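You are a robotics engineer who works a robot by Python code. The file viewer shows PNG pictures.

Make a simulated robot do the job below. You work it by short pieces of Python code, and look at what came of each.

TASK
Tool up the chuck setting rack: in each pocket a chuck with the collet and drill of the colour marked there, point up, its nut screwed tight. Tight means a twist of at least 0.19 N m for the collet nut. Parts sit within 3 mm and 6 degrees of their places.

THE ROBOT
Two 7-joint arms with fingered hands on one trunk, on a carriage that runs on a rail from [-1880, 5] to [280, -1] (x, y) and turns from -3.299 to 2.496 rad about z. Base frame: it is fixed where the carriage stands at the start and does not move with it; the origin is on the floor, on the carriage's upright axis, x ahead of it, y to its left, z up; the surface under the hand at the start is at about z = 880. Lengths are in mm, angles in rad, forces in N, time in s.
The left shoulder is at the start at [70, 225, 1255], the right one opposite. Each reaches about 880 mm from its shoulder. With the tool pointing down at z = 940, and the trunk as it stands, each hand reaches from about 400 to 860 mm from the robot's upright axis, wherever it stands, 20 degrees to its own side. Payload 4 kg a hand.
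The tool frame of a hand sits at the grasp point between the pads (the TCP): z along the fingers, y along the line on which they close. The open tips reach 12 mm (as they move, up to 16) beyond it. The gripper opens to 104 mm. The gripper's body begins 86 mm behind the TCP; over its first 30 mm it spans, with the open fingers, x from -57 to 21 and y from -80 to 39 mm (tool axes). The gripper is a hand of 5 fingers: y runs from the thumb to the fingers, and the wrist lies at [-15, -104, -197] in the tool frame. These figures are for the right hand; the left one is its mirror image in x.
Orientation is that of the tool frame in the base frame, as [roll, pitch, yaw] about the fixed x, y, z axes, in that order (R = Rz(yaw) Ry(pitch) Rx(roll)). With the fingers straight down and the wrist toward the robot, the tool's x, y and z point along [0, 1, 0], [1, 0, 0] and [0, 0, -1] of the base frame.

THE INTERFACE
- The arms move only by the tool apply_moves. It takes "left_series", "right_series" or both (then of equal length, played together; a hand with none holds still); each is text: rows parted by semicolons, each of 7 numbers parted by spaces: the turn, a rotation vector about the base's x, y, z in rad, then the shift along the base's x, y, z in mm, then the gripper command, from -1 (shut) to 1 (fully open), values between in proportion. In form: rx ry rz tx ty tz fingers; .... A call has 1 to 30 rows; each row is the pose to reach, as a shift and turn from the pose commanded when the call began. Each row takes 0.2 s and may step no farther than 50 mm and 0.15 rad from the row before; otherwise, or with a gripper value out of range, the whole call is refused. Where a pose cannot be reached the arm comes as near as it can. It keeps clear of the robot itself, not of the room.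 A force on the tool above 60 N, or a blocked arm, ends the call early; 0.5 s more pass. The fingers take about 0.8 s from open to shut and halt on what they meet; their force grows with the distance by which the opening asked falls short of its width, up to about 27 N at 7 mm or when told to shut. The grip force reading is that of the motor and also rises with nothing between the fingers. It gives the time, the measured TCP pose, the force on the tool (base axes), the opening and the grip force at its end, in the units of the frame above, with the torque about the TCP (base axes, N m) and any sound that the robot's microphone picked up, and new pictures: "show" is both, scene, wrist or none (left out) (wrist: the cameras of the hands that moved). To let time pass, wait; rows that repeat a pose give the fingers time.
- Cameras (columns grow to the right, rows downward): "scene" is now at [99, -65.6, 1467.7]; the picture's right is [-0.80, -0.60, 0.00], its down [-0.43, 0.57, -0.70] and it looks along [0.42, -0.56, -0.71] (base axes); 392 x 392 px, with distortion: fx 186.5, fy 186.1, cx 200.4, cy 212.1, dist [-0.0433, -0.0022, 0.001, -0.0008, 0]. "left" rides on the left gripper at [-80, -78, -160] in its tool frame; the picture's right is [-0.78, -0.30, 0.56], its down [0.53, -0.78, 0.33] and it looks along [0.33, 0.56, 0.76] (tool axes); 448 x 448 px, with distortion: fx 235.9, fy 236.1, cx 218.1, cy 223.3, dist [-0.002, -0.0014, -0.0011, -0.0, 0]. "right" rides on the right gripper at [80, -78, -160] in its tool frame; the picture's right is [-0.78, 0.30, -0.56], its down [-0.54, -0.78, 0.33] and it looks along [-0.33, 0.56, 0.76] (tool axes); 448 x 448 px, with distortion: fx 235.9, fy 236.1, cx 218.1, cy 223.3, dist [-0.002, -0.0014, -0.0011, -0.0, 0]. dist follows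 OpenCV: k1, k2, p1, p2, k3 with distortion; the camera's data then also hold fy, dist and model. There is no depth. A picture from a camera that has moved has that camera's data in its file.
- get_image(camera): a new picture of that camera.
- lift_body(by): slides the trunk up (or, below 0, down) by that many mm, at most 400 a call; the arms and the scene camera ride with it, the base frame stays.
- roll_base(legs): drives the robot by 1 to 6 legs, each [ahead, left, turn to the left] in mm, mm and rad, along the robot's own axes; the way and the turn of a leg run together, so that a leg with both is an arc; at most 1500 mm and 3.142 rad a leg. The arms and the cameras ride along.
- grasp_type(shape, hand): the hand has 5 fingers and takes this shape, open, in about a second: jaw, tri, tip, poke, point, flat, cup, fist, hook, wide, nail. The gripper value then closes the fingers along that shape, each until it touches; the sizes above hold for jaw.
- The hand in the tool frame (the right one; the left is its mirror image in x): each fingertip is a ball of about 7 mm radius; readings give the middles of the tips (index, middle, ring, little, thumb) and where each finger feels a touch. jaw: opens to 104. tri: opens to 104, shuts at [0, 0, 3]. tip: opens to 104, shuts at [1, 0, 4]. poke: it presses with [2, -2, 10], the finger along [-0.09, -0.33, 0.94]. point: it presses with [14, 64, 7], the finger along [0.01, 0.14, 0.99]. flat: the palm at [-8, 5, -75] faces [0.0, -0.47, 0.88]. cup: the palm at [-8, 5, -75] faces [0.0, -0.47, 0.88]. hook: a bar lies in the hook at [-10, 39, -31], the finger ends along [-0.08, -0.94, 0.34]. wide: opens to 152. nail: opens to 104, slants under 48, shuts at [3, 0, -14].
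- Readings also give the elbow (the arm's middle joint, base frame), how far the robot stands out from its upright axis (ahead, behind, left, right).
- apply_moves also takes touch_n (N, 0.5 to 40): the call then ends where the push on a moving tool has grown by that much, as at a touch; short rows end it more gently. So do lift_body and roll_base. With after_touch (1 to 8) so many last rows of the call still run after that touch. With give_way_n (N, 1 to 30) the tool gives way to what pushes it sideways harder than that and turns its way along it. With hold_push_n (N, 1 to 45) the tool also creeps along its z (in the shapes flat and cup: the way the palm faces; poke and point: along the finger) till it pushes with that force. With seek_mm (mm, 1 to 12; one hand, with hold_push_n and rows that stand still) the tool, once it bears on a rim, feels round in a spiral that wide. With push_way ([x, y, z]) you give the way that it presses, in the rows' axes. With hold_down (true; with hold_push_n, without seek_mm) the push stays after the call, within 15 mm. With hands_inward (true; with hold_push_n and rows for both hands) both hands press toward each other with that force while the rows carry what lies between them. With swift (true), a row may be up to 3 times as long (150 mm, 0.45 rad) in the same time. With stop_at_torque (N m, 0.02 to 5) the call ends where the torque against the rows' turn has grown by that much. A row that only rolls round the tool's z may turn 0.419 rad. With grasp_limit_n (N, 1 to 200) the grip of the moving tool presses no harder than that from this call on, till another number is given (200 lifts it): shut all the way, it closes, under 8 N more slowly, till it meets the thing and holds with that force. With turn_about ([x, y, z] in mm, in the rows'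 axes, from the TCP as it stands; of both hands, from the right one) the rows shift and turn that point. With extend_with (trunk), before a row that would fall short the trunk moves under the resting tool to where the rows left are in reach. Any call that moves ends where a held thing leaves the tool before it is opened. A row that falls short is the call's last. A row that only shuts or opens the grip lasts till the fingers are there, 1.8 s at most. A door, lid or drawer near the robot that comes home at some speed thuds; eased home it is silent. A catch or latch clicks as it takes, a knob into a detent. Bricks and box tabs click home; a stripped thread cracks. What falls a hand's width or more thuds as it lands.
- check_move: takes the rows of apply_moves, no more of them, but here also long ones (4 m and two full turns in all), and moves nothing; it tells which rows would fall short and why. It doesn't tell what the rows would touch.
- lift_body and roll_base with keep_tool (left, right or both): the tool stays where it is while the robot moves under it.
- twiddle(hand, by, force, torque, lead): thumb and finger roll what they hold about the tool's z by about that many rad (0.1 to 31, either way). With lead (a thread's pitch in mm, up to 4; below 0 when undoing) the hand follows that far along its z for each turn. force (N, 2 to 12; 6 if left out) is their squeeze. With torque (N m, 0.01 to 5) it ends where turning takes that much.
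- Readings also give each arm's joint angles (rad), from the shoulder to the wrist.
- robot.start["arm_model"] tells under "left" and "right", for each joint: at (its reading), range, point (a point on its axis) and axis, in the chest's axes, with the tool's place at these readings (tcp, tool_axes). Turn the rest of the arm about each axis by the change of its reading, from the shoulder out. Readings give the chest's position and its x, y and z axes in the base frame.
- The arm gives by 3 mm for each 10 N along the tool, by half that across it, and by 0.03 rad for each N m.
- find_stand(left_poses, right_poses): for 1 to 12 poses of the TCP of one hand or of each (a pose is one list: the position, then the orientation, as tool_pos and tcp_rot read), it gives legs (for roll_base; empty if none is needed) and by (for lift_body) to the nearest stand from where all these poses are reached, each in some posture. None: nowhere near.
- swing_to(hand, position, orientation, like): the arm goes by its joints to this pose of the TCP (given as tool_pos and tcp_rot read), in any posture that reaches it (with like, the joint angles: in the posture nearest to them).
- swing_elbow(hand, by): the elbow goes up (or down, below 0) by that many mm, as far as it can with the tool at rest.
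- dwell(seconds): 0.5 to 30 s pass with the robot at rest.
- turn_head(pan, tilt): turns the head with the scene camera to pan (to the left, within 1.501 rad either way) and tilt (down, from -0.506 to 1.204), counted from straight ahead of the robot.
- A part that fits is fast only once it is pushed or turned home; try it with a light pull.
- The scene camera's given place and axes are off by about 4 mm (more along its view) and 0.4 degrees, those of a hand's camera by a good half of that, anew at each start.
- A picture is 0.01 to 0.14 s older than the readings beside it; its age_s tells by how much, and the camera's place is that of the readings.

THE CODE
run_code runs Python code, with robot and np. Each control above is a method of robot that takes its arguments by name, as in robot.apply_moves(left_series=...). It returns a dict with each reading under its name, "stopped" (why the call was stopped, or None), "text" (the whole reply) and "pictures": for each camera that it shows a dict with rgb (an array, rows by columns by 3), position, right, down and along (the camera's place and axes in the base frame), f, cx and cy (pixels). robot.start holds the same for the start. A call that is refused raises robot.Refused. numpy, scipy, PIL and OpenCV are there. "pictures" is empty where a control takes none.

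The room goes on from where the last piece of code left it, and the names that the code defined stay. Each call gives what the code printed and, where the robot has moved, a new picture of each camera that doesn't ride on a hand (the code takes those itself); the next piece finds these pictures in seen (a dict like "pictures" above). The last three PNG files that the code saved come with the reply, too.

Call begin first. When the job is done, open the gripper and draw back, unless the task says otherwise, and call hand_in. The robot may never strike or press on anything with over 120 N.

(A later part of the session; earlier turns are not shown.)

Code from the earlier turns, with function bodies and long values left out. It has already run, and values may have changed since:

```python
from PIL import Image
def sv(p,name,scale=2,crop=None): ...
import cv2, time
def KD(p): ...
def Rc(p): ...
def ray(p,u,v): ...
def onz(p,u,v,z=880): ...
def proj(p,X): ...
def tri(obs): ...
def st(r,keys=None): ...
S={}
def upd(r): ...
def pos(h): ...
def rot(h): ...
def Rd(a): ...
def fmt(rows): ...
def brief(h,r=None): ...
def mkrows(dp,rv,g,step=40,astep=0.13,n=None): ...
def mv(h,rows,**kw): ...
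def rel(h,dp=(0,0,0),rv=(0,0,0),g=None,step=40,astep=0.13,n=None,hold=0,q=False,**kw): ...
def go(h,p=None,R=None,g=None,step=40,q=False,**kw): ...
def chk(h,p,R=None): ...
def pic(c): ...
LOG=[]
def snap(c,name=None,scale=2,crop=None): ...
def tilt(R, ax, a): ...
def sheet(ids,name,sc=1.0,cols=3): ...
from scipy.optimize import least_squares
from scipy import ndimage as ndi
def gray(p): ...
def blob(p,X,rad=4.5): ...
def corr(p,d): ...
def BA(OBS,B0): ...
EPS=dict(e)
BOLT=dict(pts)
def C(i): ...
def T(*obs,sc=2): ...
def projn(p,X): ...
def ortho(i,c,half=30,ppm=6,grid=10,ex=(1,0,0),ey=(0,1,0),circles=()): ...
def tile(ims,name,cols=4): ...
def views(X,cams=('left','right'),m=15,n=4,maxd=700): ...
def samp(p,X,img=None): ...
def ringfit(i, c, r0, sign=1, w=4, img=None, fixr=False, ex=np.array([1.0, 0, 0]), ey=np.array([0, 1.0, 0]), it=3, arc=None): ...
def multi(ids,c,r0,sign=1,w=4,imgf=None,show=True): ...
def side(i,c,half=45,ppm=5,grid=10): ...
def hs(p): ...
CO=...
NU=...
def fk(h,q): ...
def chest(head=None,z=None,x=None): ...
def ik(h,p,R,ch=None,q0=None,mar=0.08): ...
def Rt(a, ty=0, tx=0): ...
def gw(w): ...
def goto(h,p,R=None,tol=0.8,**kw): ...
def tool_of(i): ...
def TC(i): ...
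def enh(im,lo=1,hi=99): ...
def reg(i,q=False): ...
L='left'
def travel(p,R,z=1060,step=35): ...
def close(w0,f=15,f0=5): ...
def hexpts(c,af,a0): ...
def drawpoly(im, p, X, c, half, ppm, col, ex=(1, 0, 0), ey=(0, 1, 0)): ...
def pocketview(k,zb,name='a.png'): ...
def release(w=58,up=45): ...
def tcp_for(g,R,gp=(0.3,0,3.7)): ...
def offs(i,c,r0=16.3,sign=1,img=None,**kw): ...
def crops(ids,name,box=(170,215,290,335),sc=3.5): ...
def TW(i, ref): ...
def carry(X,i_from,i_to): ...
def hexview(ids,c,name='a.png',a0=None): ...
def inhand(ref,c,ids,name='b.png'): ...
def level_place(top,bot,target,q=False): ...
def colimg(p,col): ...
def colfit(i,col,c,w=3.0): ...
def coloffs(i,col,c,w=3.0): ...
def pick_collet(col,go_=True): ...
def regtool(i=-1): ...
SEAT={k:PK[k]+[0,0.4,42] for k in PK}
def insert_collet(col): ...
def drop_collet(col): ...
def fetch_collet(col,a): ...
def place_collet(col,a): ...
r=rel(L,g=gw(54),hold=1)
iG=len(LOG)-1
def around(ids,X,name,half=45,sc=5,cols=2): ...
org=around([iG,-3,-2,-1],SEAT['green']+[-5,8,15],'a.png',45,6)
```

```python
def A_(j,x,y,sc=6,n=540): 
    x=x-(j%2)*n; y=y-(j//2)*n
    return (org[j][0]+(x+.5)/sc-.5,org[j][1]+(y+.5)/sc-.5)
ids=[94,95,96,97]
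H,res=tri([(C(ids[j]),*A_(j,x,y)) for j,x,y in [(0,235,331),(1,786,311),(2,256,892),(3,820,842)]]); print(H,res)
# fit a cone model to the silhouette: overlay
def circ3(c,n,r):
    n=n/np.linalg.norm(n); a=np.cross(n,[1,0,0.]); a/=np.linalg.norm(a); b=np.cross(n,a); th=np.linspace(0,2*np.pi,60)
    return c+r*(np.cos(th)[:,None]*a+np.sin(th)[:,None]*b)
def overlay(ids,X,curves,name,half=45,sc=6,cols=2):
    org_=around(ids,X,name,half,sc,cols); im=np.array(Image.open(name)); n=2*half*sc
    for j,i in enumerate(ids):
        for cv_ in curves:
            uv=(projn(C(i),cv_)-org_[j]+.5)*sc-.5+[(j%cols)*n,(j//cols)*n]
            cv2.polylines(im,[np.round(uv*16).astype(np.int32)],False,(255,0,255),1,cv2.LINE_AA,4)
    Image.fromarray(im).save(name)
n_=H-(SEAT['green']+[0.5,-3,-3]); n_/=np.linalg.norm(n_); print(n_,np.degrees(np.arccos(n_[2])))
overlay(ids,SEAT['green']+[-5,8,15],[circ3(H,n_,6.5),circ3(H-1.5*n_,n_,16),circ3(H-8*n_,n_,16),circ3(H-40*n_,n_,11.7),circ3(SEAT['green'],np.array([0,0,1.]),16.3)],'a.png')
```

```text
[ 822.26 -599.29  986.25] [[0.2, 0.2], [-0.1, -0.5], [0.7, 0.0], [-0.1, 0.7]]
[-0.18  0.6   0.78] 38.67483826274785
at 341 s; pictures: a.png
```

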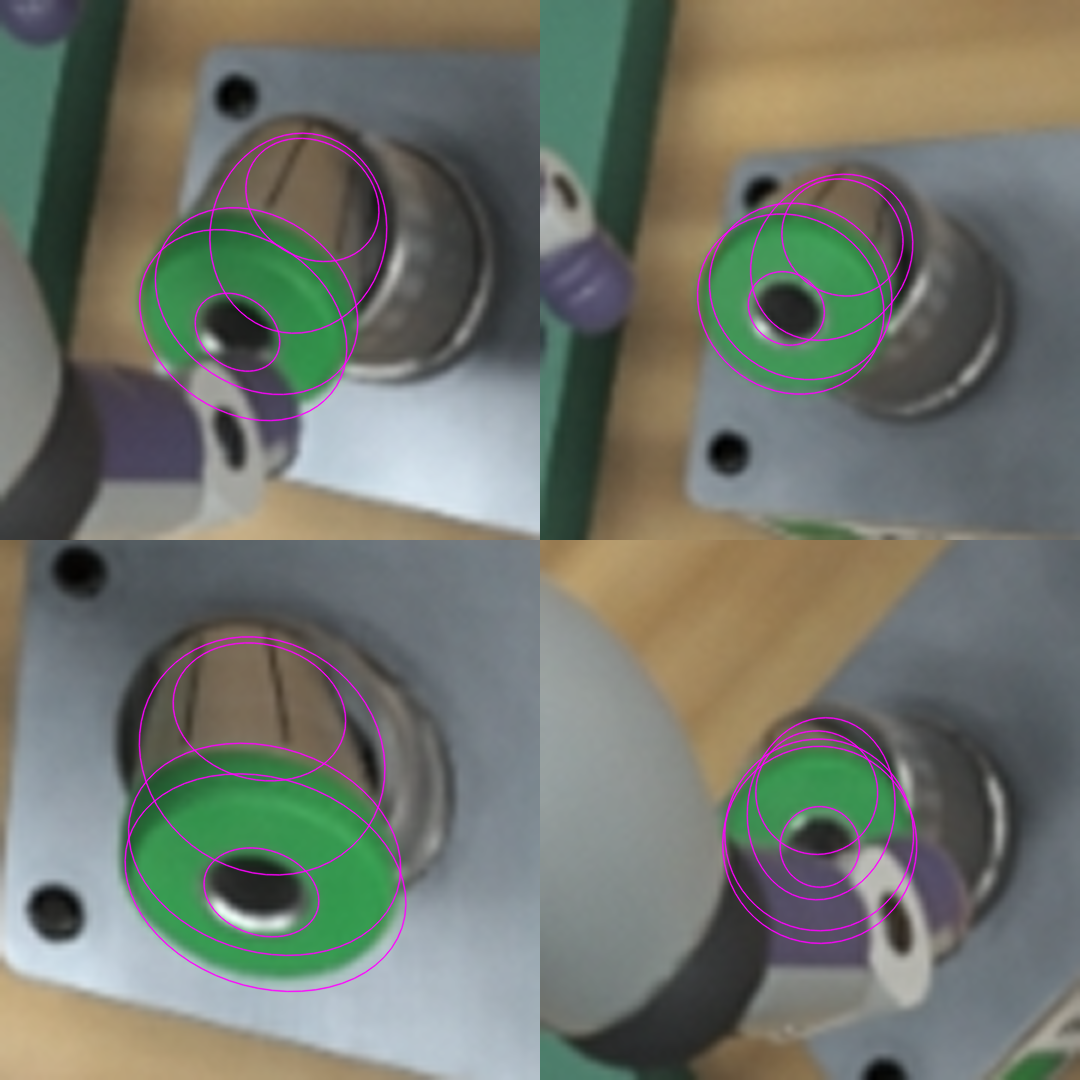

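```python
n_=np.array([-0.16,0.67,0.725]); n_/=np.linalg.norm(n_)
Rg=tilt(Rt(0.234,-np.arccos(n_[2])),'z',0.4); print(Rg.apply([0,0,1]),n_)
pG=H-2.2*n_
print(ik(L,pG,Rg)[:2],chk(L,pG+50*n_,Rg))
rel(L,[0,30,10],q=True)
t=chk(L,pG+50*n_+[0,0,15],Rg); assert t.startswith('every'),t
go(L,pG+50*n_+[0,0,15],Rg); goto(L,pG+35*n_,Rg,step=10)
print(S['left_elbow'],S['left_joint angles'])
snap(L,'b.png'); reg(-1)
ex_=Rg.apply([1,0,0]); ey_=Rg.apply([0,-1,0])
o=ringfit(-1,H,6.5,1,3,colimg(LOG[-1],'green'),ex=ex_,ey=ey_); print(o,H)
overlay([-1,95,96,94],SEAT['green']+[-5,8,15],[circ3(H,n_,6.5),circ3(H-1.5*n_,n_,16),circ3(H-8*n_,n_,16),circ3(H-40*n_,n_,11.7),circ3(SEAT['green'],np.array([0,0,1.]),16.3)],'a.png')
```

```text
[ 0.16 -0.67 -0.72] [-0.16  0.67  0.72]
(array([ 0.01,  0.41,  1.11,  2.01, -0.13, -1.28,  1.06]), np.float64(0.026352147301887067)) every row is in reach
left fingertips at the last pose, as now bent (base frame): [[846.0, -581.0, 1033.0], [849.0, -567.0, 1022.0], [805.0, -513.0, 1043.0], [805.0, -500.0, 1041.0], [781.0, -568.0, 1010.0]]
[left] t=344.8 pos=[813.9, -565.1, 1035.0] rot=[2.782, 0.689, 1.269] F=[-0.2, 0.0, -0.1] T=[0.0, 0.03, -0.02] w=53.0 gf=0.1 stop=None {}
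[left] t=346.3 pos=[817.3, -577.1, 1009.6] rot=[2.79, 0.68, 1.281] F=[1.0, 0.1, -0.2] T=[0.0, 0.01, 0.02] w=53.0 gf=0.1 stop=None {}
[600.5, -229.9, 879.7] [-0.066, 0.452, 1.131, 2.105, -0.073, -1.395, 1.093]
pic 98 left [ 698.9 -527.9 1155.9]
reg 98 ['p1', 'p2', 'r2'] [ 0.18 -0.07  0.56] 1.24
(array([ 822.53, -598.75,  985.81]), 6.37, 0.11, 71) [ 822.26 -599.29  986.25]
at 346 s; pictures: scene, b.png, a.png
```

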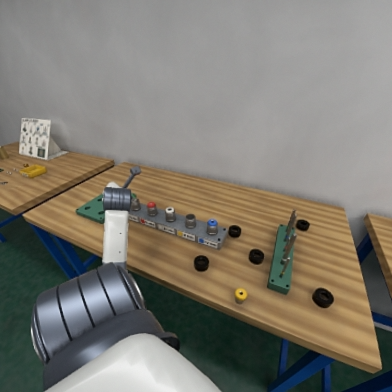

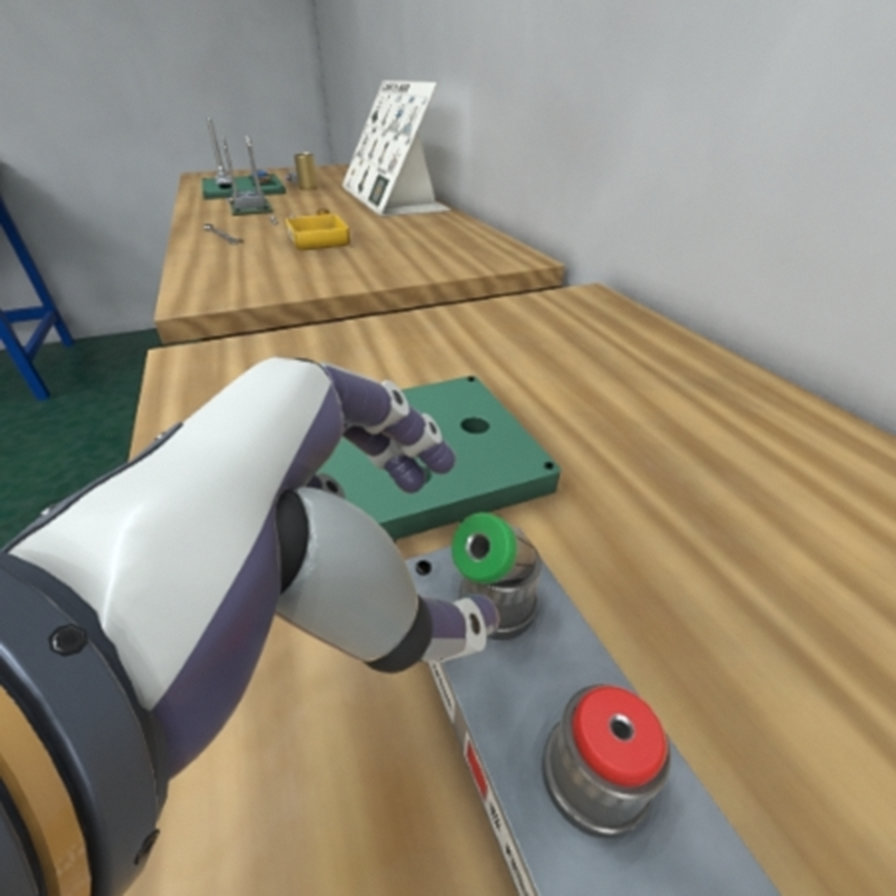

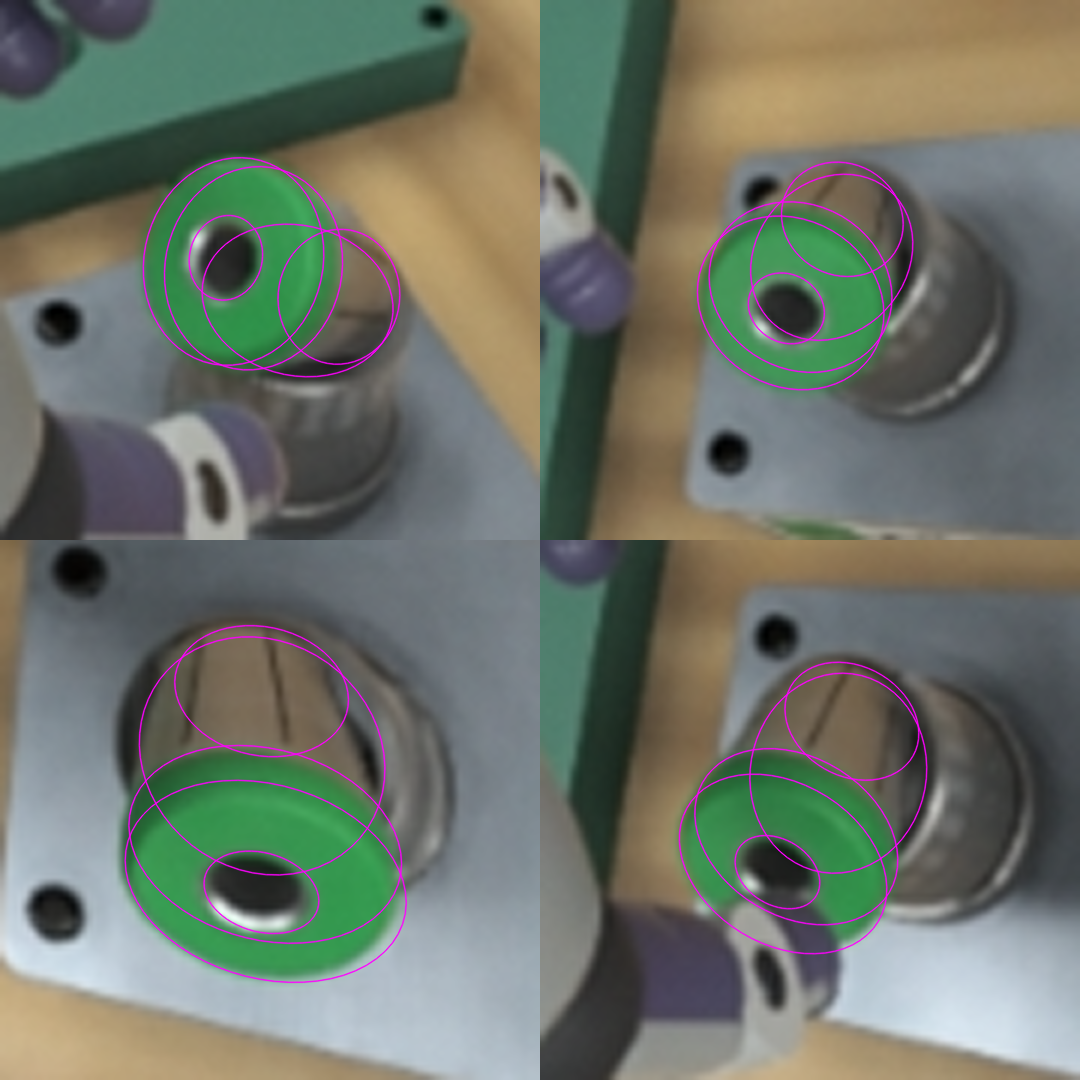

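```python
upd(robot.swing_elbow(hand=L,by=330)); print(S['left_elbow'],S['left_joint angles'],pos(L))
snap(L); reg(-1)
o=ringfit(-1,H,6.5,1,3,colimg(LOG[-1],'green'),ex=ex_,ey=ey_); tp=regtool(); print(o,tp, Rg.inv().apply(o[0]-tp))
d=o[0]-2.5*n_-tp
r=rel(L,d,step=6,touch_n=2); assert r['stopped'] is None
snap(L); reg(-1)
o=ringfit(-1,H,6.5,1,3,colimg(LOG[-1],'green'),ex=ex_,ey=ey_); tp=regtool(); print(o,tp, Rg.inv().apply(o[0]-tp),S['left_elbow'])
crops([-1,67,91],'a.png')
```

```text
[499.6, -321.9, 881.1] [0.346, 0.297, 1.253, 2.103, -0.204, -1.333, 0.635] [ 817.5 -576.4 1008. ]
pic 99 left [ 698.5 -526.2 1154.5]
reg 99 ['p1', 'p2', 'r2'] [ 0.5  -0.4   0.85] 0.76
(array([ 822.33, -598.72,  985.73]), 6.29, 0.11, 71) [ 817.13 -575.83 1008.84] [-1.11  0.2  32.92]
[left] t=349.5 pos=[823.4, -599.5, 984.2] rot=[2.793, 0.673, 1.28] F=[-1.1, -0.1, -0.7] T=[0.01, 0.01, 0.03] w=53.0 gf=0.1 stop=None {}
pic 100 left [ 705.  -551.2 1130. ]
reg 100 ['p1', 'p2'] [ 0.61 -0.15  0.81] 0.51
(array([ 822.1 , -599.16,  986.09]), 6.33, 0.1, 72) [ 823.48 -600.3   984.01] [-0.78 -0.84 -2.49] [491.6, -322.7, 879.9]
at 350 s; pictures: scene, a.png
```

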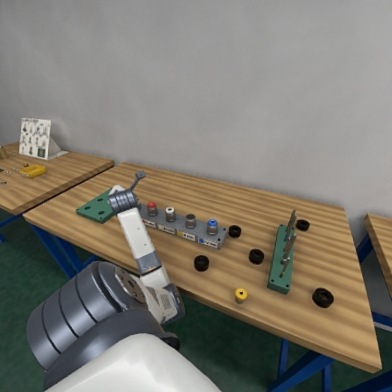

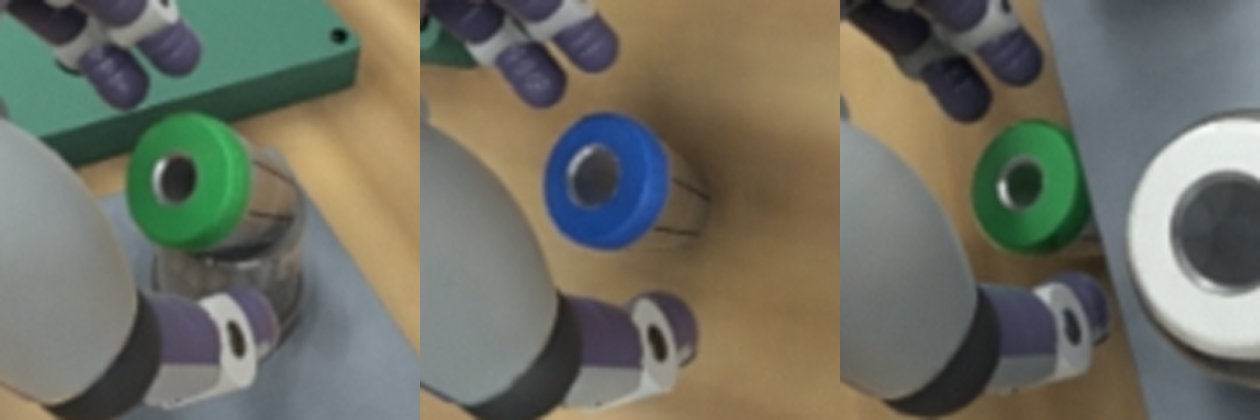

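```python
close(40,12,4)
snap(L)
rel(L,np.array([0,0,3.])+6*n_,step=3)
rel(L,np.array([0,0,10.])+10*n_,step=6,hold=2); print(S['left_mean force'],S['left_elbow'])
snap(L)
upd(robot.lift_body(by=120)); brief(L); print(S['left_elbow'],S['chest position'])
snap(L); crops([-3,-2,-1],'a.png')
```

```text
[left] t=352.1 pos=[823.9, -599.7, 984.3] rot=[2.793, 0.673, 1.28] F=[1.0, -0.4, -0.1] T=[-0.01, -0.01, 0.0] w=27.4 gf=3.7 stop=None {'left_touch': [[-4.4, 13.1, 4.2], [6.2, 13.5, 4.1], None, None, [-0.7, -16.4, 3.1]]}
[left] t=353.0 pos=[823.9, -599.6, 984.4] rot=[2.788, 0.675, 1.278] F=[0.8, -0.6, -0.2] T=[-0.03, -0.03, 0.0] w=24.1 gf=10.3 stop=None {'left_touch': [[-6.1, 14.3, 4.9], [6.6, 14.1, 3.6], None, None, [-1.7, -16.9, 3.1]]}
[[-8.6, 17.3, 4.4], [8.9, 17.8, 3.6], [24.4, -4.9, -64.0], [37.2, -6.4, -69.5], [0.3, -22.5, 3.0]]
pic 101 left [ 705.2 -551.4 1130.1]
[left] t=354.2 pos=[820.9, -595.6, 989.7] rot=[2.794, 0.671, 1.279] F=[0.6, -0.8, -1.8] T=[0.05, 0.03, -0.02] w=23.6 gf=11.1 stop=None {'left_touch': [[-6.7, 14.5, 4.2], [6.9, 14.0, 3.3], None, None, [-0.7, -15.7, 3.7]]}
[left] t=355.5 pos=[816.6, -584.0, 1008.0] rot=[2.798, 0.669, 1.281] F=[-0.3, 0.9, -2.0] T=[0.0, -0.01, 0.0] w=24.7 gf=12.0 stop=None {'left_touch': [[-5.7, 14.2, 3.2], [6.0, 14.3, 4.5], None, None, [-0.7, -16.8, 3.4]]}
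[-0.07, 0.11, -1.66] [499.6, -326.4, 883.9]
pic 102 left [ 699.6 -536.3 1153.1]
[left] t=357.2 pos=[819.8, -589.5, 1008.3] rot=[2.801, 0.664, 1.283] F=[-0.5, 0.5, -1.8] T=[0.04, 0.02, 0.04] w=24.7 gf=12.3 stop=the arm was blocked (no touch is felt but through what it carries); the commanded pose is now the measured one {}
[514.8, -312.6, 884.6] [279.9, -0.9, 1183.0]
pic 103 left [ 702.2 -540.4 1154. ]
at 357 s; hardest press of base, trunk or arm so far: 64 N; pictures: scene, a.png
```

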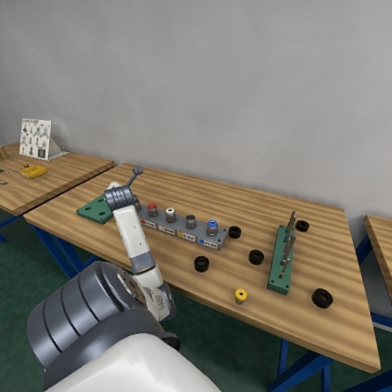

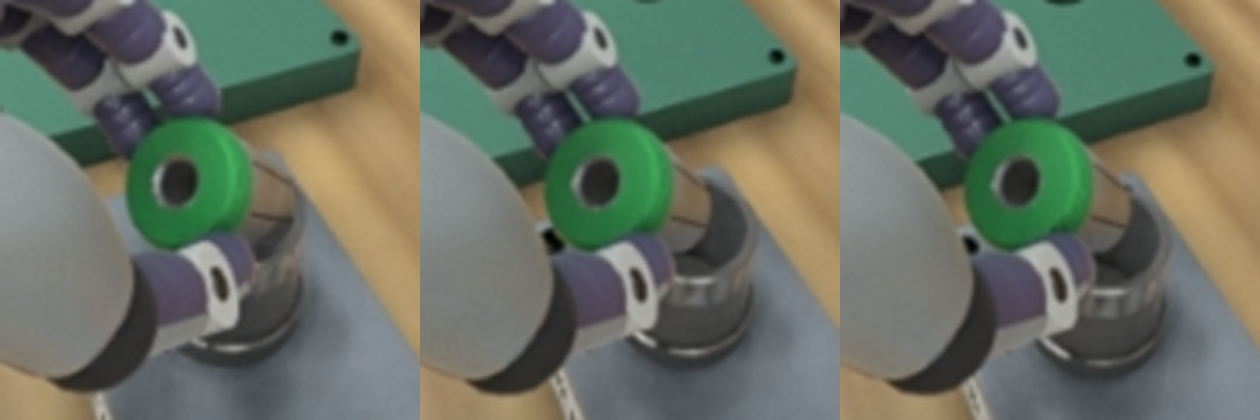

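```python
r=upd(robot.roll_base(legs=[[0,0,0.22]])); brief(L); print(S['left_elbow'],S['left_joint angles'],S['chest position'])
if r['stopped'] is None:
    r=upd(robot.lift_body(by=130)); brief(L); print(S['left_elbow'],S['chest position'])
snap(L,'a.png')
```

```text
[left] t=358.6 pos=[935.7, -456.4, 1007.0] rot=[2.801, 0.665, 1.503] F=[-0.4, 0.4, -1.8] T=[0.0, 0.03, 0.02] w=24.7 gf=12.5 stop=None {}
[575.0, -255.0, 885.6] [0.302, 0.325, 1.213, 2.059, -0.206, -1.328, 0.707] [279.4, -1.8, 1183.8]
[left] t=360.8 pos=[935.1, -456.0, 1135.4] rot=[2.804, 0.663, 1.506] F=[0.6, 0.2, -1.7] T=[0.02, 0.03, -0.04] w=24.7 gf=12.5 stop=None {}
[577.9, -255.3, 1013.3] [280.2, -0.9, 1312.0]
pic 104 left [ 811.2 -435.2 1282.4]
at 361 s; hardest press of base, trunk or arm so far: 64 N; pictures: scene, a.png
```

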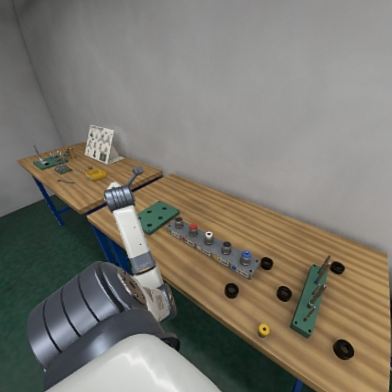

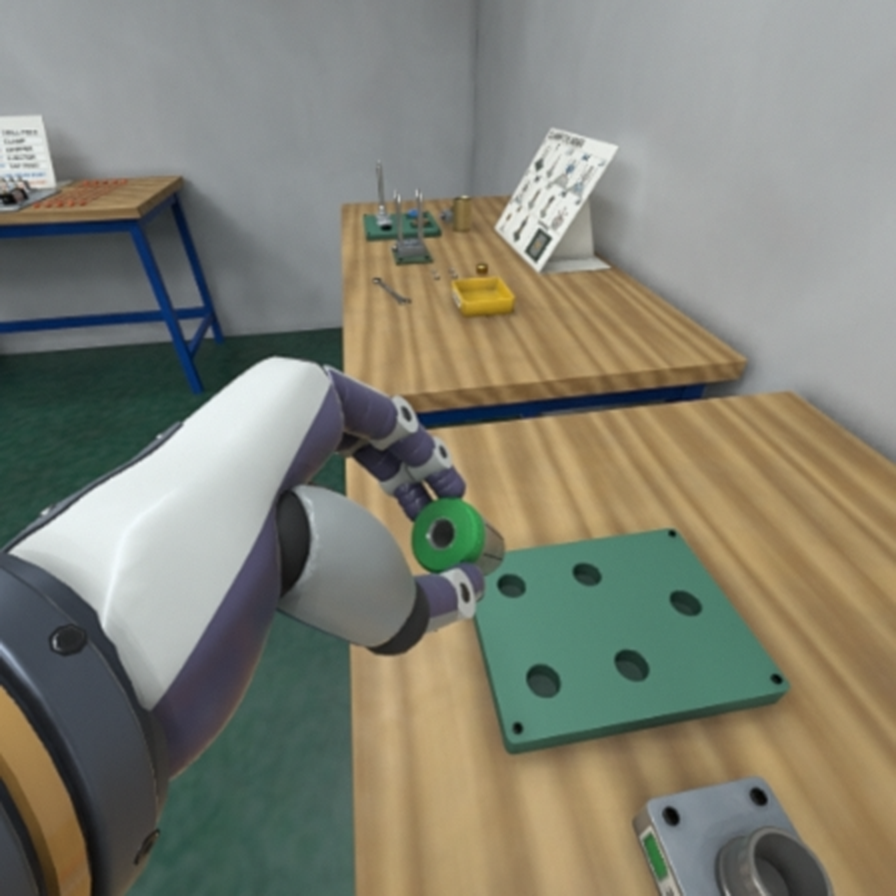

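```python
t=chk(L,[860,-560,1060],Rd(-0.9)); print(t)
go(L,[860,-560,1060],Rd(-0.9),astep=0.1); print(S['left_elbow'],S['left_joint angles'])
assert S['stopped'] is None
place_collet('green',-1.0)
crops([-3,-2,-1],'b.png')
```

```text
every row is in reach
left fingertips at the last pose, as now bent (base frame): [[864.0, -580.0, 1058.0], [878.0, -569.0, 1058.0], [877.0, -542.0, 1127.0], [886.0, -534.0, 1132.0], [846.0, -543.0, 1059.0]]
[left] t=363.9 pos=[860.3, -560.2, 1060.5] rot=[-3.141, -0.002, 0.669] F=[0.2, -0.3, -1.5] T=[-0.02, -0.01, 0.01] w=24.6 gf=12.2 stop=None {'left_touch': [[-6.7, 13.8, 3.7], [7.2, 14.3, 3.6], None, None, [-0.2, -16.2, 2.8]]}
[674.7, -251.6, 1066.9] [0.243, 0.658, 0.822, 1.646, 0.223, -1.644, 0.106]
[left] t=366.2 pos=[826.0, -617.5, 1011.9] rot=[-3.14, -0.003, 0.574] F=[-0.2, 0.7, -1.6] T=[-0.01, 0.07, 0.01] w=24.6 gf=12.2 stop=None {'left_touch': [[-5.5, 13.7, 4.0], [7.4, 13.7, 4.8], None, None, [-0.1, -15.6, 3.3]]}
elbow [654.9, -267.8, 1057.7] [0.305, 0.611, 0.677, 1.504, 0.209, -1.48, 0.103]
pic 105 left [ 717.  -595.8 1170.4]
reg 105 ['p1', 'p3', 'r1'] [0.84 0.18 0.21] 1.2
tool [ 828.35 -616.37 1011.94] head (array([ 827.4 , -615.94, 1013.44]), 6.49, 0.19, 71)
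[  0.5   -1.28 -51.44]
[left] t=368.3 pos=[828.1, -618.3, 979.6] rot=[-3.14, -0.003, 0.574] F=[-0.1, -1.3, -1.5] T=[-0.01, 0.01, -0.01] w=23.9 gf=12.4 stop=None {'left_touch': [[-6.1, 13.9, 4.2], [7.4, 14.3, 3.9], None, None, [0.1, -16.3, 3.3]]}
[left] t=370.1 pos=[828.2, -618.7, 973.2] rot=[-3.14, -0.003, 0.574] F=[0.2, 0.9, -1.8] T=[0.02, 0.01, -0.03] w=23.9 gf=11.8 stop=stopped in row 6 (left hand): the force on the tool changed by as much as was asked; the commanded pose now lies on the row's line, as far along as the tool got {'left_touch': [[-5.9, 14.0, 3.9], [6.8, 13.4, 5.0], None, None, [-0.2, -16.4, 3.0]]}
[-0.52, 1.03, -1.43] [827.8, -619.0, 973.1] [[-6.0, 13.6, 4.0], [7.4, 14.1, 4.6], None, None, [0.2, -16.1, 3.7]]
pic 106 left [ 718.7 -598.4 1132.1]
pic 107 left [ 718.5 -598.4 1166. ]
reg 107 ['p1', 'p3', 'r1'] [ 0.37 -0.01  0.66] 0.59
seated (array([ 828.6 , -617.09,  970.  ]), 6.41, 0.12, 72) [ 827.9  -617.22  962.  ]
at 374 s; hardest press of base, trunk or arm so far: 64 N; pictures: scene, b.png
```

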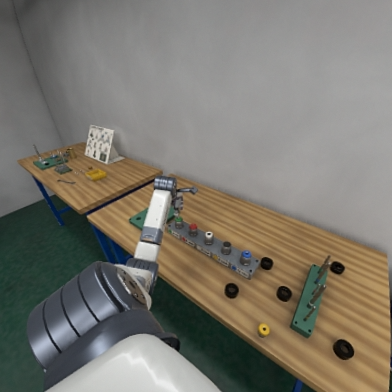

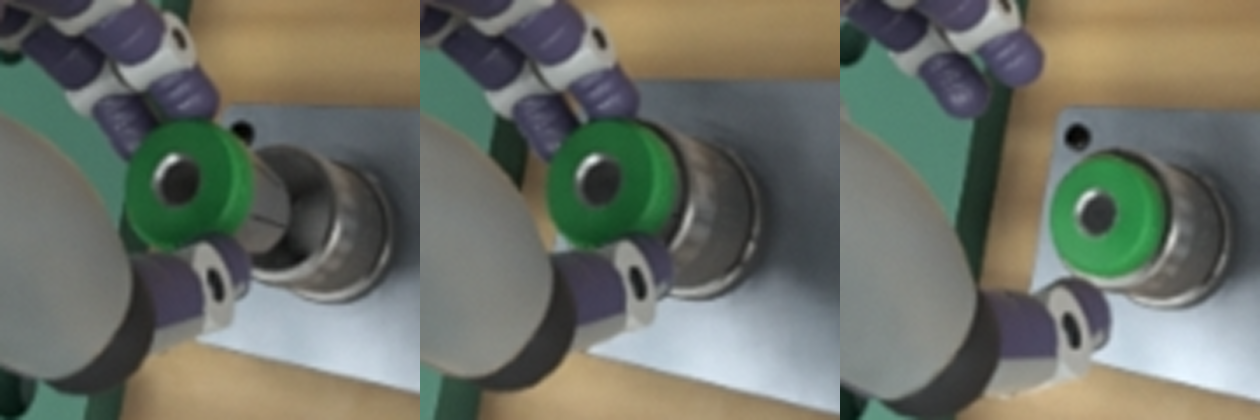

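```python
def pick_collet(col):
    d,o=coloffs(-1,col,CO[col]); print(d,o); assert o[3]>30 and np.linalg.norm(d[:2])<6
    r=rel(L,[d[0],d[1],d[2]-2],step=10,touch_n=3); assert r['stopped'] is None
    snap(L); d,o=coloffs(-1,col,o[0]); print(d,o)
    if np.linalg.norm(d[:2])>1 or abs(d[2]-2)>0.8: rel(L,[d[0],d[1],d[2]-2],q=True)
    close(40,12,4)
    snap(L)
    rel(L,[0,0,16],step=8,q=True); rel(L,[0,0,60],step=20,hold=3); print(S['left_mean force'])
    snap(L); crops([-3,-2,-1],'a.png')
rel(L,[0,0,35],q=True)
travel([520,-500,1060],Rd(-1.5),1060)
print(chk(L,[304,-421,1020],Rd(-2.0))); print(ik(L,[304,-421,920],Rd(-2.0))[:2])
fetch_collet('yellow',-2.0)
sv(LOG[-1],'a.png')
```

```text
[left] t=378.6 pos=[519.6, -499.5, 1058.4] rot=[-3.138, 0.008, 0.069] F=[0.6, -1.5, -0.2] T=[0.0, 0.01, -0.02] w=48.5 gf=0.0 stop=None {}
elbow [571.8, -211.8, 997.5] [0.138, 0.309, 0.332, 2.388, 0.257, -1.95, 0.201]
every row is in reach
left fingertips at the last pose, as now bent (base frame): [[282.0, -446.0, 1018.0], [299.0, -454.0, 1018.0], [329.0, -425.0, 1078.0], [340.0, -430.0, 1084.0], [317.0, -393.0, 1018.0]]
(array([-0.19,  0.09, -0.28,  2.29, -0.05, -1.44,  0.12]), np.float64(0.0005163030770363727))
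[left] t=382.3 pos=[303.5, -421.9, 965.9] rot=[-3.14, 0.007, -0.431] F=[0.4, 0.6, 0.1] T=[-0.02, 0.0, 0.01] w=53.7 gf=0.1 stop=None {}
elbow [555.4, -154.8, 981.2] [-0.028, 0.269, -0.394, 2.382, 0.058, -1.623, 0.333]
pic 108 left [ 264.4 -318.3 1125.2]
reg 108 ['s1', 's2', 's3', 's4'] [-2.82 -0.69  0.03] 11.8
(array([ 303.42, -419.47,  920.  ]), 5.26, 0.1, 69)
at 382 s; hardest press of base, trunk or arm so far: 64 N; pictures: scene, a.png
```

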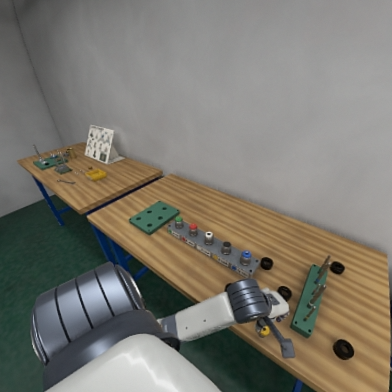

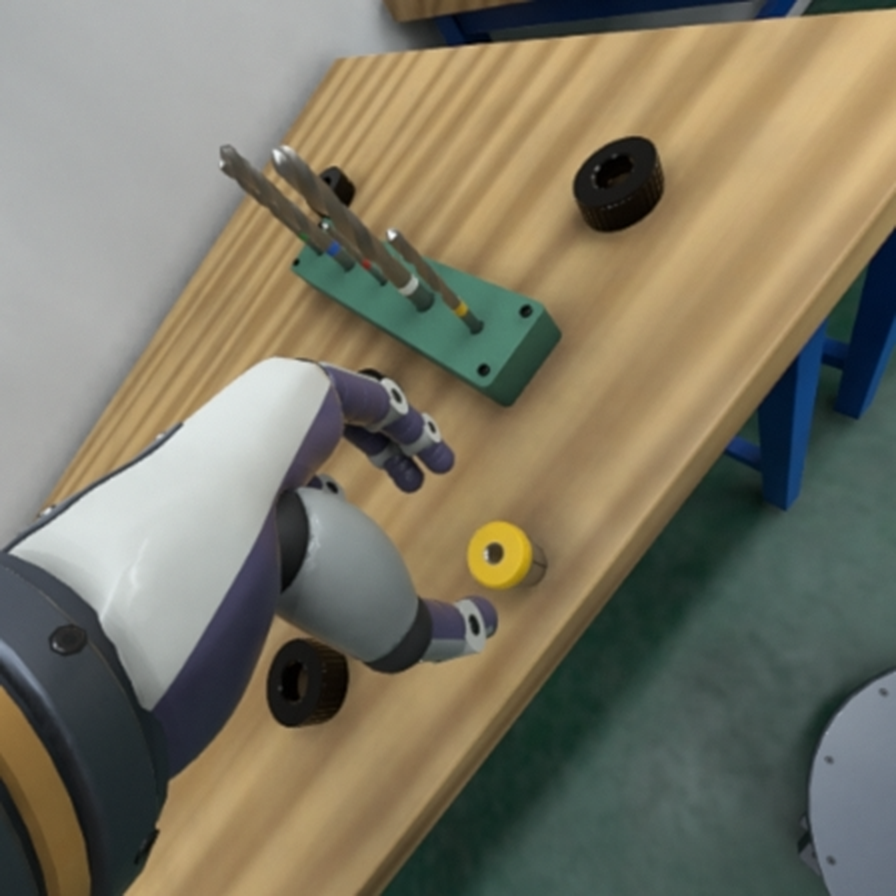

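```python
def reg(i,q=False):
    i=i%len(LOG); EPS.pop(i,None); p0=C(i); ob=[]
    for k in BOLT:
        c=blob(p0,BOLT[k])
        if c is not None and np.linalg.norm(c-proj(p0,BOLT[k]))<4: ob.append((k,c))
    s2=np.array([.8,.8,.8,.002,.002,.002])
    while ob:
        f=lambda d:np.concatenate([(proj(corr(p0,d),BOLT[k])-c)/0.25 for k,c in ob]+[d/s2])
        so=least_squares(f,np.zeros(6),x_scale=s2); rr=np.abs(so.fun[:-6]).reshape(-1,2).max(1)
        if rr.max()<2.5: break
        ob.pop(int(rr.argmax()))
    if not ob:
        if not q: print('reg: no bolts')
        return
    EPS[i]=so.x
    if not q: print('reg',i,[k for k,c in ob],Rc(p0)@so.x[:3],rr.max().round(2))
reg(-1)
pick_collet('yellow')
assert S['left_mean force'][2]<-0.8
travel([400,-500,1040],Rd(-1.7),1040)
place_collet('yellow',-1.3)
crops([-3,-2,-1],'b.png')
```

```text
reg 108 ['s1', 's2', 's3'] [-1.38 -0.03  0.21] 0.7
[  0.56   1.72 -45.45] (array([ 305.92, -419.73,  920.  ]), 5.27, 0.09, 71)
[left] t=384.7 pos=[304.7, -419.2, 918.9] rot=[-3.14, 0.007, -0.431] F=[1.0, 0.4, 0.9] T=[0.05, -0.01, 0.02] w=53.7 gf=0.0 stop=None {}
pic 109 left [ 266.  -317.  1078.4]
[-0.26  0.51  1.12] (array([ 306.7 , -420.01,  920.  ]), 5.4, 0.1, 72)
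[left] t=388.1 pos=[303.9, -419.5, 917.7] rot=[-3.14, 0.007, -0.431] F=[0.0, -0.6, 0.2] T=[-0.03, 0.01, -0.02] w=24.9 gf=3.7 stop=None {'left_touch': [[-7.1, 14.8, 3.8], [7.8, 15.1, 3.5], None, None, [0.5, -15.7, 2.7]]}
[left] t=388.8 pos=[304.1, -419.3, 917.6] rot=[-3.138, 0.007, -0.432] F=[-1.0, -0.3, 0.0] T=[-0.01, -0.02, 0.0] w=24.0 gf=12.1 stop=None {'left_touch': [[-8.4, 14.1, 3.9], [8.5, 15.4, 3.8], None, None, [0.6, -14.5, 3.2]]}
[[-8.8, 18.6, 3.9], [7.7, 20.2, 3.8], [25.4, -5.0, -64.1], [36.6, -5.2, -69.5], [-0.6, -20.6, 3.5]]
pic 110 left [ 264.2 -317.6 1077.4]
[left] t=391.0 pos=[303.8, -419.4, 993.8] rot=[-3.135, 0.003, -0.43] F=[-0.6, 0.6, -1.9] T=[0.02, 0.0, 0.03] w=23.7 gf=11.6 stop=None {'left_touch': [[-8.3, 14.3, 4.4], [8.0, 15.2, 3.7], None, None, [0.9, -14.7, 3.5]]}
[0.23, -0.02, -1.89]
pic 111 left [ 262.6 -317.1 1153. ]
[left] t=394.1 pos=[398.4, -499.9, 1041.3] rot=[-3.141, 0.0, -0.131] F=[0.0, -0.1, -2.5] T=[-0.03, 0.03, -0.03] w=23.7 gf=12.7 stop=None {'left_touch': [[-8.2, 14.3, 3.7], [8.2, 15.4, 4.6], None, None, [0.7, -14.8, 2.6]]}
elbow [559.1, -229.7, 1003.6] [0.195, 0.314, -0.094, 2.36, 0.178, -1.883, 0.374]
[left] t=397.0 pos=[556.8, -617.9, 1011.7] rot=[-3.141, 0.0, 0.272] F=[0.0, -1.1, -1.2] T=[-0.01, 0.0, 0.01] w=22.2 gf=11.8 stop=None {'left_touch': [[-7.4, 13.2, 3.3], [8.1, 15.2, 4.3], None, None, [-0.2, -14.6, 2.2]]}
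elbow [595.5, -255.3, 1022.2] [0.265, 0.429, 0.195, 1.939, 0.162, -1.665, 0.387]
pic 112 left [ 459.8 -564.7 1170.2]
reg 112 ['r3', 'r4'] [-0.57 -0.74  0.12] 0.28
tool [ 557.82 -617.53 1010.98] head (array([ 558.75, -617.43, 1012.48]), 5.38, 0.12, 63)
[ -0.85   0.54 -50.48]
[left] t=399.5 pos=[558.0, -617.4, 980.5] rot=[-3.141, 0.0, 0.272] F=[-0.3, 0.7, -1.6] T=[-0.02, -0.01, -0.01] w=22.2 gf=11.8 stop=None {'left_touch': [[-7.6, 13.9, 3.7], [8.1, 14.7, 3.8], None, None, [1.6, -14.7, 2.6]]}
[left] t=401.4 pos=[557.1, -618.3, 972.6] rot=[3.141, 0.0, 0.272] F=[0.0, -0.3, 0.2] T=[-0.08, 0.0, -0.02] w=22.3 gf=12.3 stop=stopped in row 7 (left hand): the force on the tool changed by as much as was asked; the commanded pose now lies on the row's line, as far along as the tool got {'left_touch': [[-7.0, 12.7, 3.5], [6.4, 16.1, 5.1], None, None, [1.5, -15.3, 3.1]]}
[0.12, 0.37, 0.14] [557.2, -618.3, 972.6] [[-7.1, 13.1, 4.3], [7.4, 15.3, 5.2], None, None, [1.0, -15.0, 2.4]]
pic 113 left [ 458.7 -565.7 1131.6]
pic 114 left [ 458.4 -564.9 1165.9]
reg 114 ['r3', 'r4'] [-0.75 -0.61  0.44] 0.52
seated (array([ 557.22, -616.96,  970.  ]), 5.25, 0.08, 67) [ 557.9  -616.89  962.  ]
at 405 s; hardest press of base, trunk or arm so far: 64 N; pictures: scene, a.png, b.png
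```

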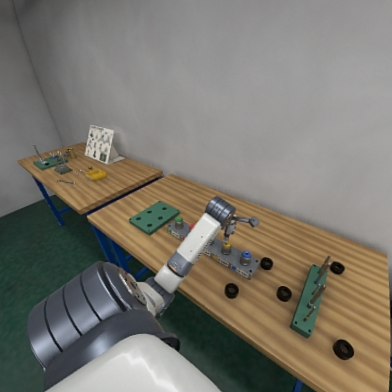

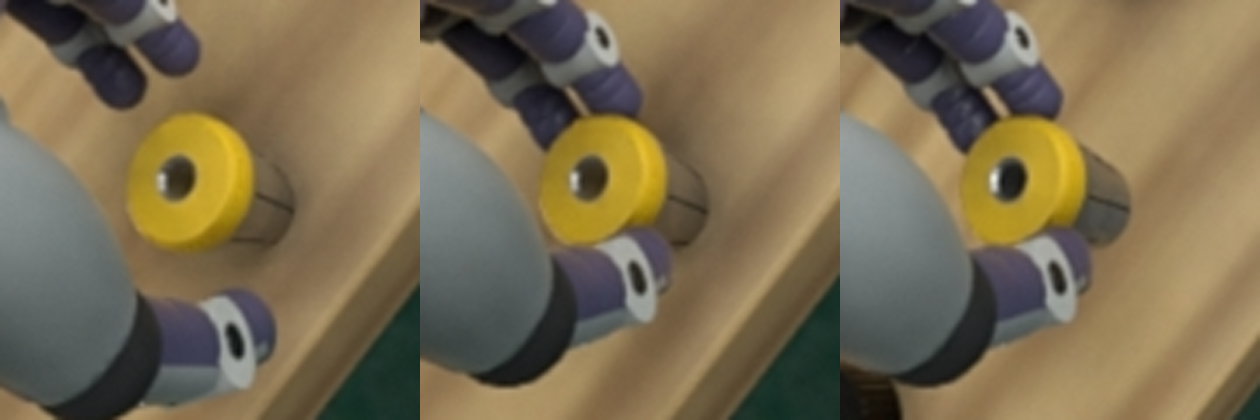

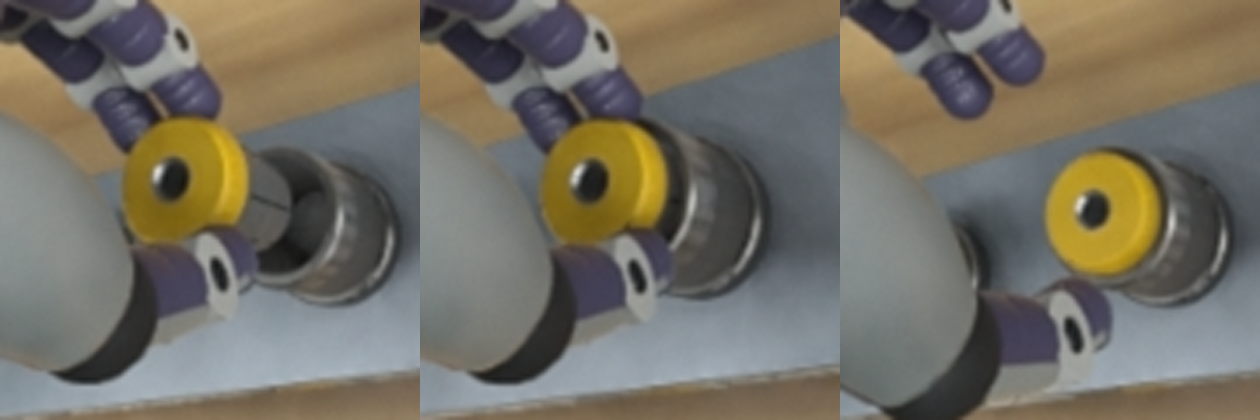

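```python
rel(L,g=gw(74),q=True)
travel([453,-487,945],Rd(-1.5),1010)
snap(L,'b.png'); reg(-1)
for i in (74,89,70): reg(i,True)
ims=[enh(side(i,[453.3,-487,895],35,6,5),0.5,60) for i in (89,108,-1)]
ims+=[ortho(i,[453.3,-487,904],35,6,5,circles=(12,25)) for i in (74,70,-1)]
tile(ims,'a.png',3)
```

```text
[left] t=409.4 pos=[452.8, -486.5, 945.8] rot=[-3.134, 0.006, 0.07] F=[0.0, 0.5, -0.1] T=[0.0, -0.05, 0.01] w=71.9 gf=0.0 stop=None {}
elbow [577.8, -128.4, 992.1] [-0.127, 0.288, 0.017, 2.288, 0.04, -1.56, 0.443]
pic 115 left [ 367.1 -415.8 1105.8]
reg 115 ['r3', 'r4'] [-1.11 -0.19 -0.23] 0.47
at 409 s; hardest press of base, trunk or arm so far: 64 N; pictures: scene, b.png, a.png
```

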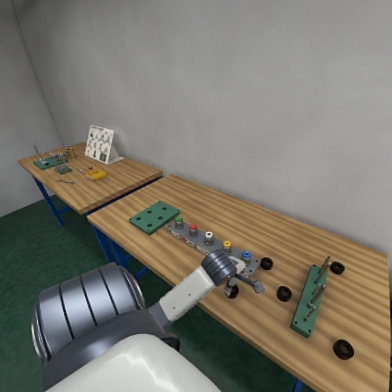

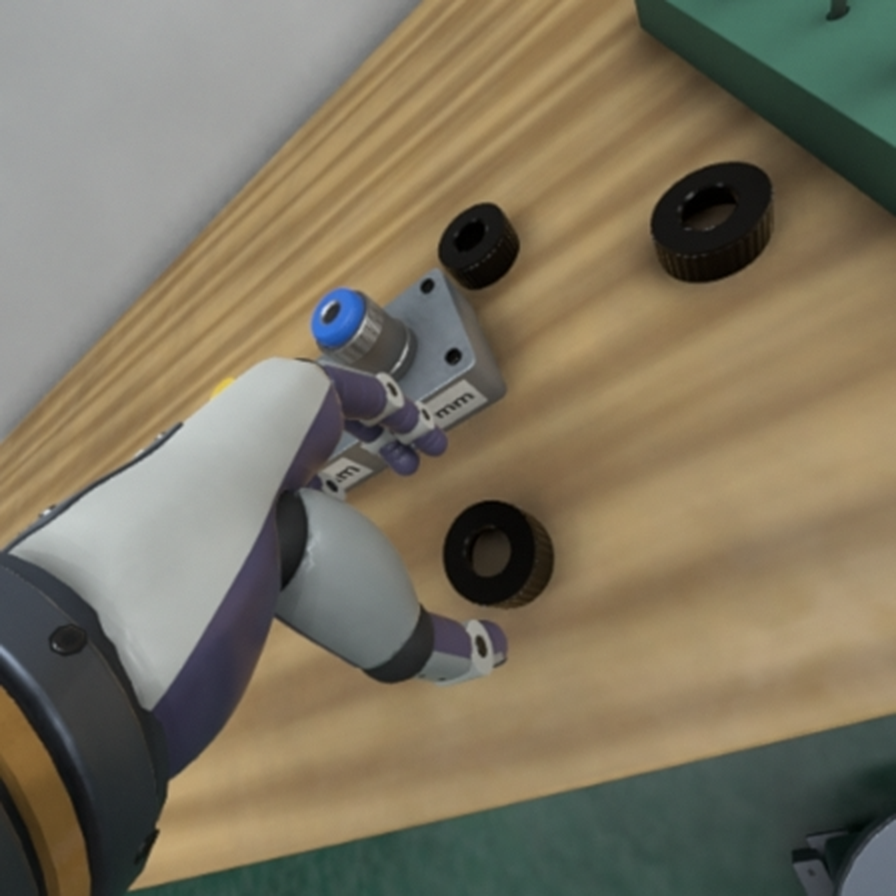

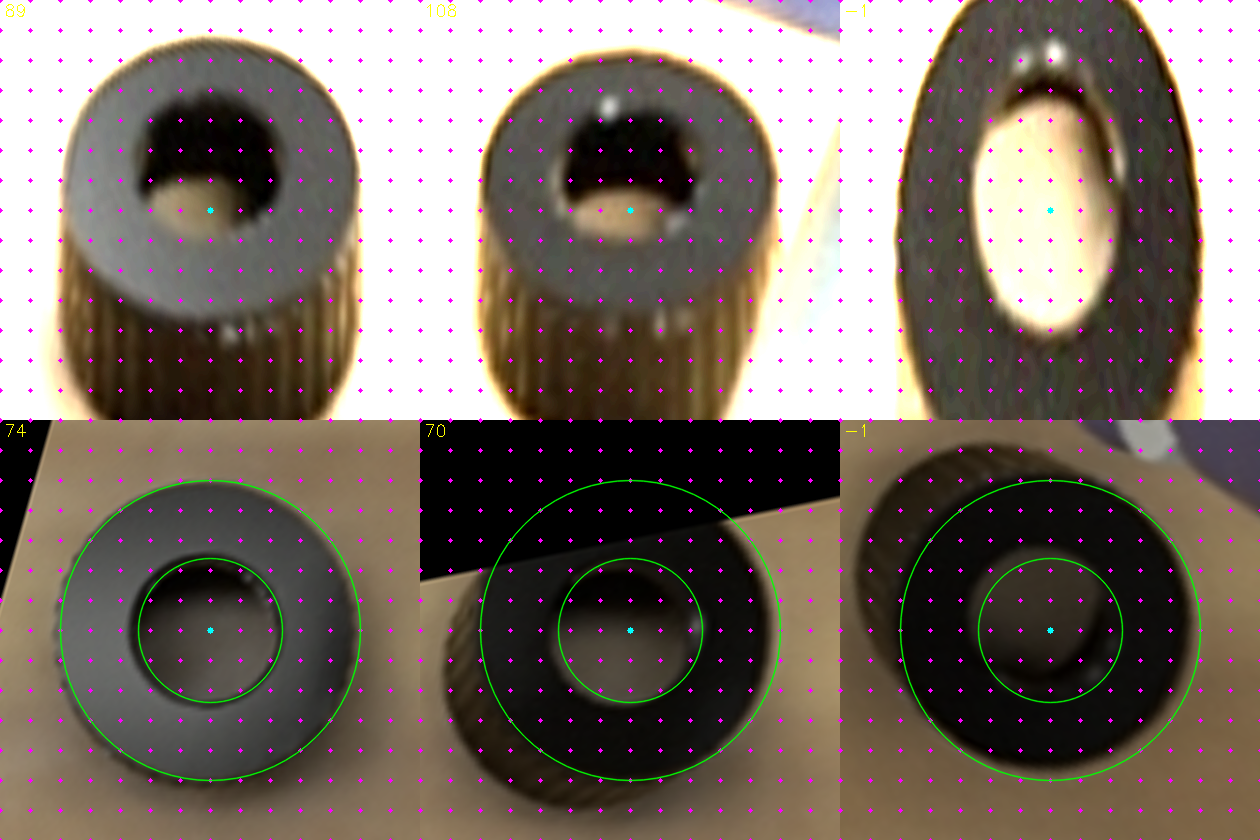

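```python
def nutfit(i,c,r0=25,w=4,fixr=True,span=1.35):
    # far-side arc of the top rim against the bright background
    p=C(i); d=np.array(c)-p['position']; a=np.arctan2(d[1],d[0])
    return ringfit(i,c,r0,1,w,np.log(gray(p)+10),fixr=fixr,arc=(a-span,a+span))
def nutfit2(i,c,h=22,r0=24.9,zb=None):
    # whole silhouette: far arc of the top rim + near arc of the bottom rim
    p=C(i); c=np.array(c,float); g=gray(p)
    for it in range(3):
        d=c-p['position']; a=np.arctan2(d[1],d[0]); A=[];b=[]
        for dz,th in ((-0.7,np.linspace(a-1.35,a+1.35,36)),(-h+0.7,np.linspace(a+np.pi-1.2,a+np.pi+1.2,30))):
            D=np.c_[np.cos(th),np.sin(th),0*th]; rs=np.arange(r0-5/(1+it),r0+5/(1+it),0.1)
            I=samp(p,c+[0,0,dz]+rs[None,:,None]*D[:,None,:],g)
            dI=ndi.gaussian_filter1d(I,4,axis=1,order=1,mode='nearest'); j=dI.argmax(1); s=dI.max(1)
            ok=(j>2)&(j<len(rs)-3)&(s>0.4*np.median(s))
            A+=list(D[ok,:2]); b+=list(rs[j][ok]-r0)
        A=np.array(A);b=np.array(b)
        so=least_squares(lambda x:A@x[:2]+x[2]-b,[0,0,0],loss='cauchy',f_scale=0.3); c[:2]+=so.x[:2]
    return c,round(r0+so.x[2],2),round(float(np.median(np.abs(so.fun))),2),int((np.abs(so.fun)<0.5).sum())
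for i in (74,89,70,108,-1): print(i,nutfit2(i,[453,-487,902]))
for k,ids in {2:[70,74,41,-1],3:[-1,89,7],4:[6,20],5:[108,6,20]}.items():
    for i in ids: print(k,i,nutfit2(i,[NU[k][0],NU[k][1],902]))
```

```text
74 (array([ 452.55, -486.94,  902.  ]), np.float64(25.32), 0.09, 59)
89 (array([ 452.8 , -486.73,  902.  ]), np.float64(25.62), 0.18, 63)
70 (array([ 452.66, -486.77,  902.  ]), np.float64(25.38), 0.06, 49)
108 (array([ 453.08, -486.7 ,  902.  ]), np.float64(25.68), 0.17, 56)
-1 (array([ 452.77, -486.22,  902.  ]), np.float64(25.5), 0.15, 66)
2 70 (array([ 394.86, -683.92,  902.  ]), np.float64(25.36), 0.12, 66)
2 74 (array([ 395.22, -683.75,  902.  ]), np.float64(25.38), 0.15, 58)
2 41 (array([ 394.89, -683.85,  902.  ]), np.float64(25.47), 0.15, 57)
2 -1 (array([ 394.84, -684.33,  902.  ]), np.float64(25.81), 0.13, 63)
3 -1 (array([ 289.98, -591.5 ,  902.  ]), np.float64(25.81), 0.11, 65)
3 89 (array([ 291.43, -591.81,  902.  ]), np.float64(24.81), 0.43, 28)
3 7 (array([ 290.86, -591.26,  902.  ]), np.float64(25.1), 0.16, 59)
4 6 (array([ 143.59, -840.31,  902.  ]), np.float64(25.26), 0.28, 47)
4 20 (array([ 143.74, -839.66,  902.  ]), np.float64(25.27), 0.41, 40)
5 108 (array([  82.47, -517.38,  902.  ]), np.float64(25.74), 0.15, 60)
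5 6 (array([  82.94, -518.01,  902.  ]), np.float64(25.0), 0.13, 60)
5 20 (array([  82.89, -517.51,  902.  ]), np.float64(24.69), 0.21, 60)
at 409 s; hardest press of base, trunk or arm so far: 64 N; pictures: none, as the robot has not moved
```

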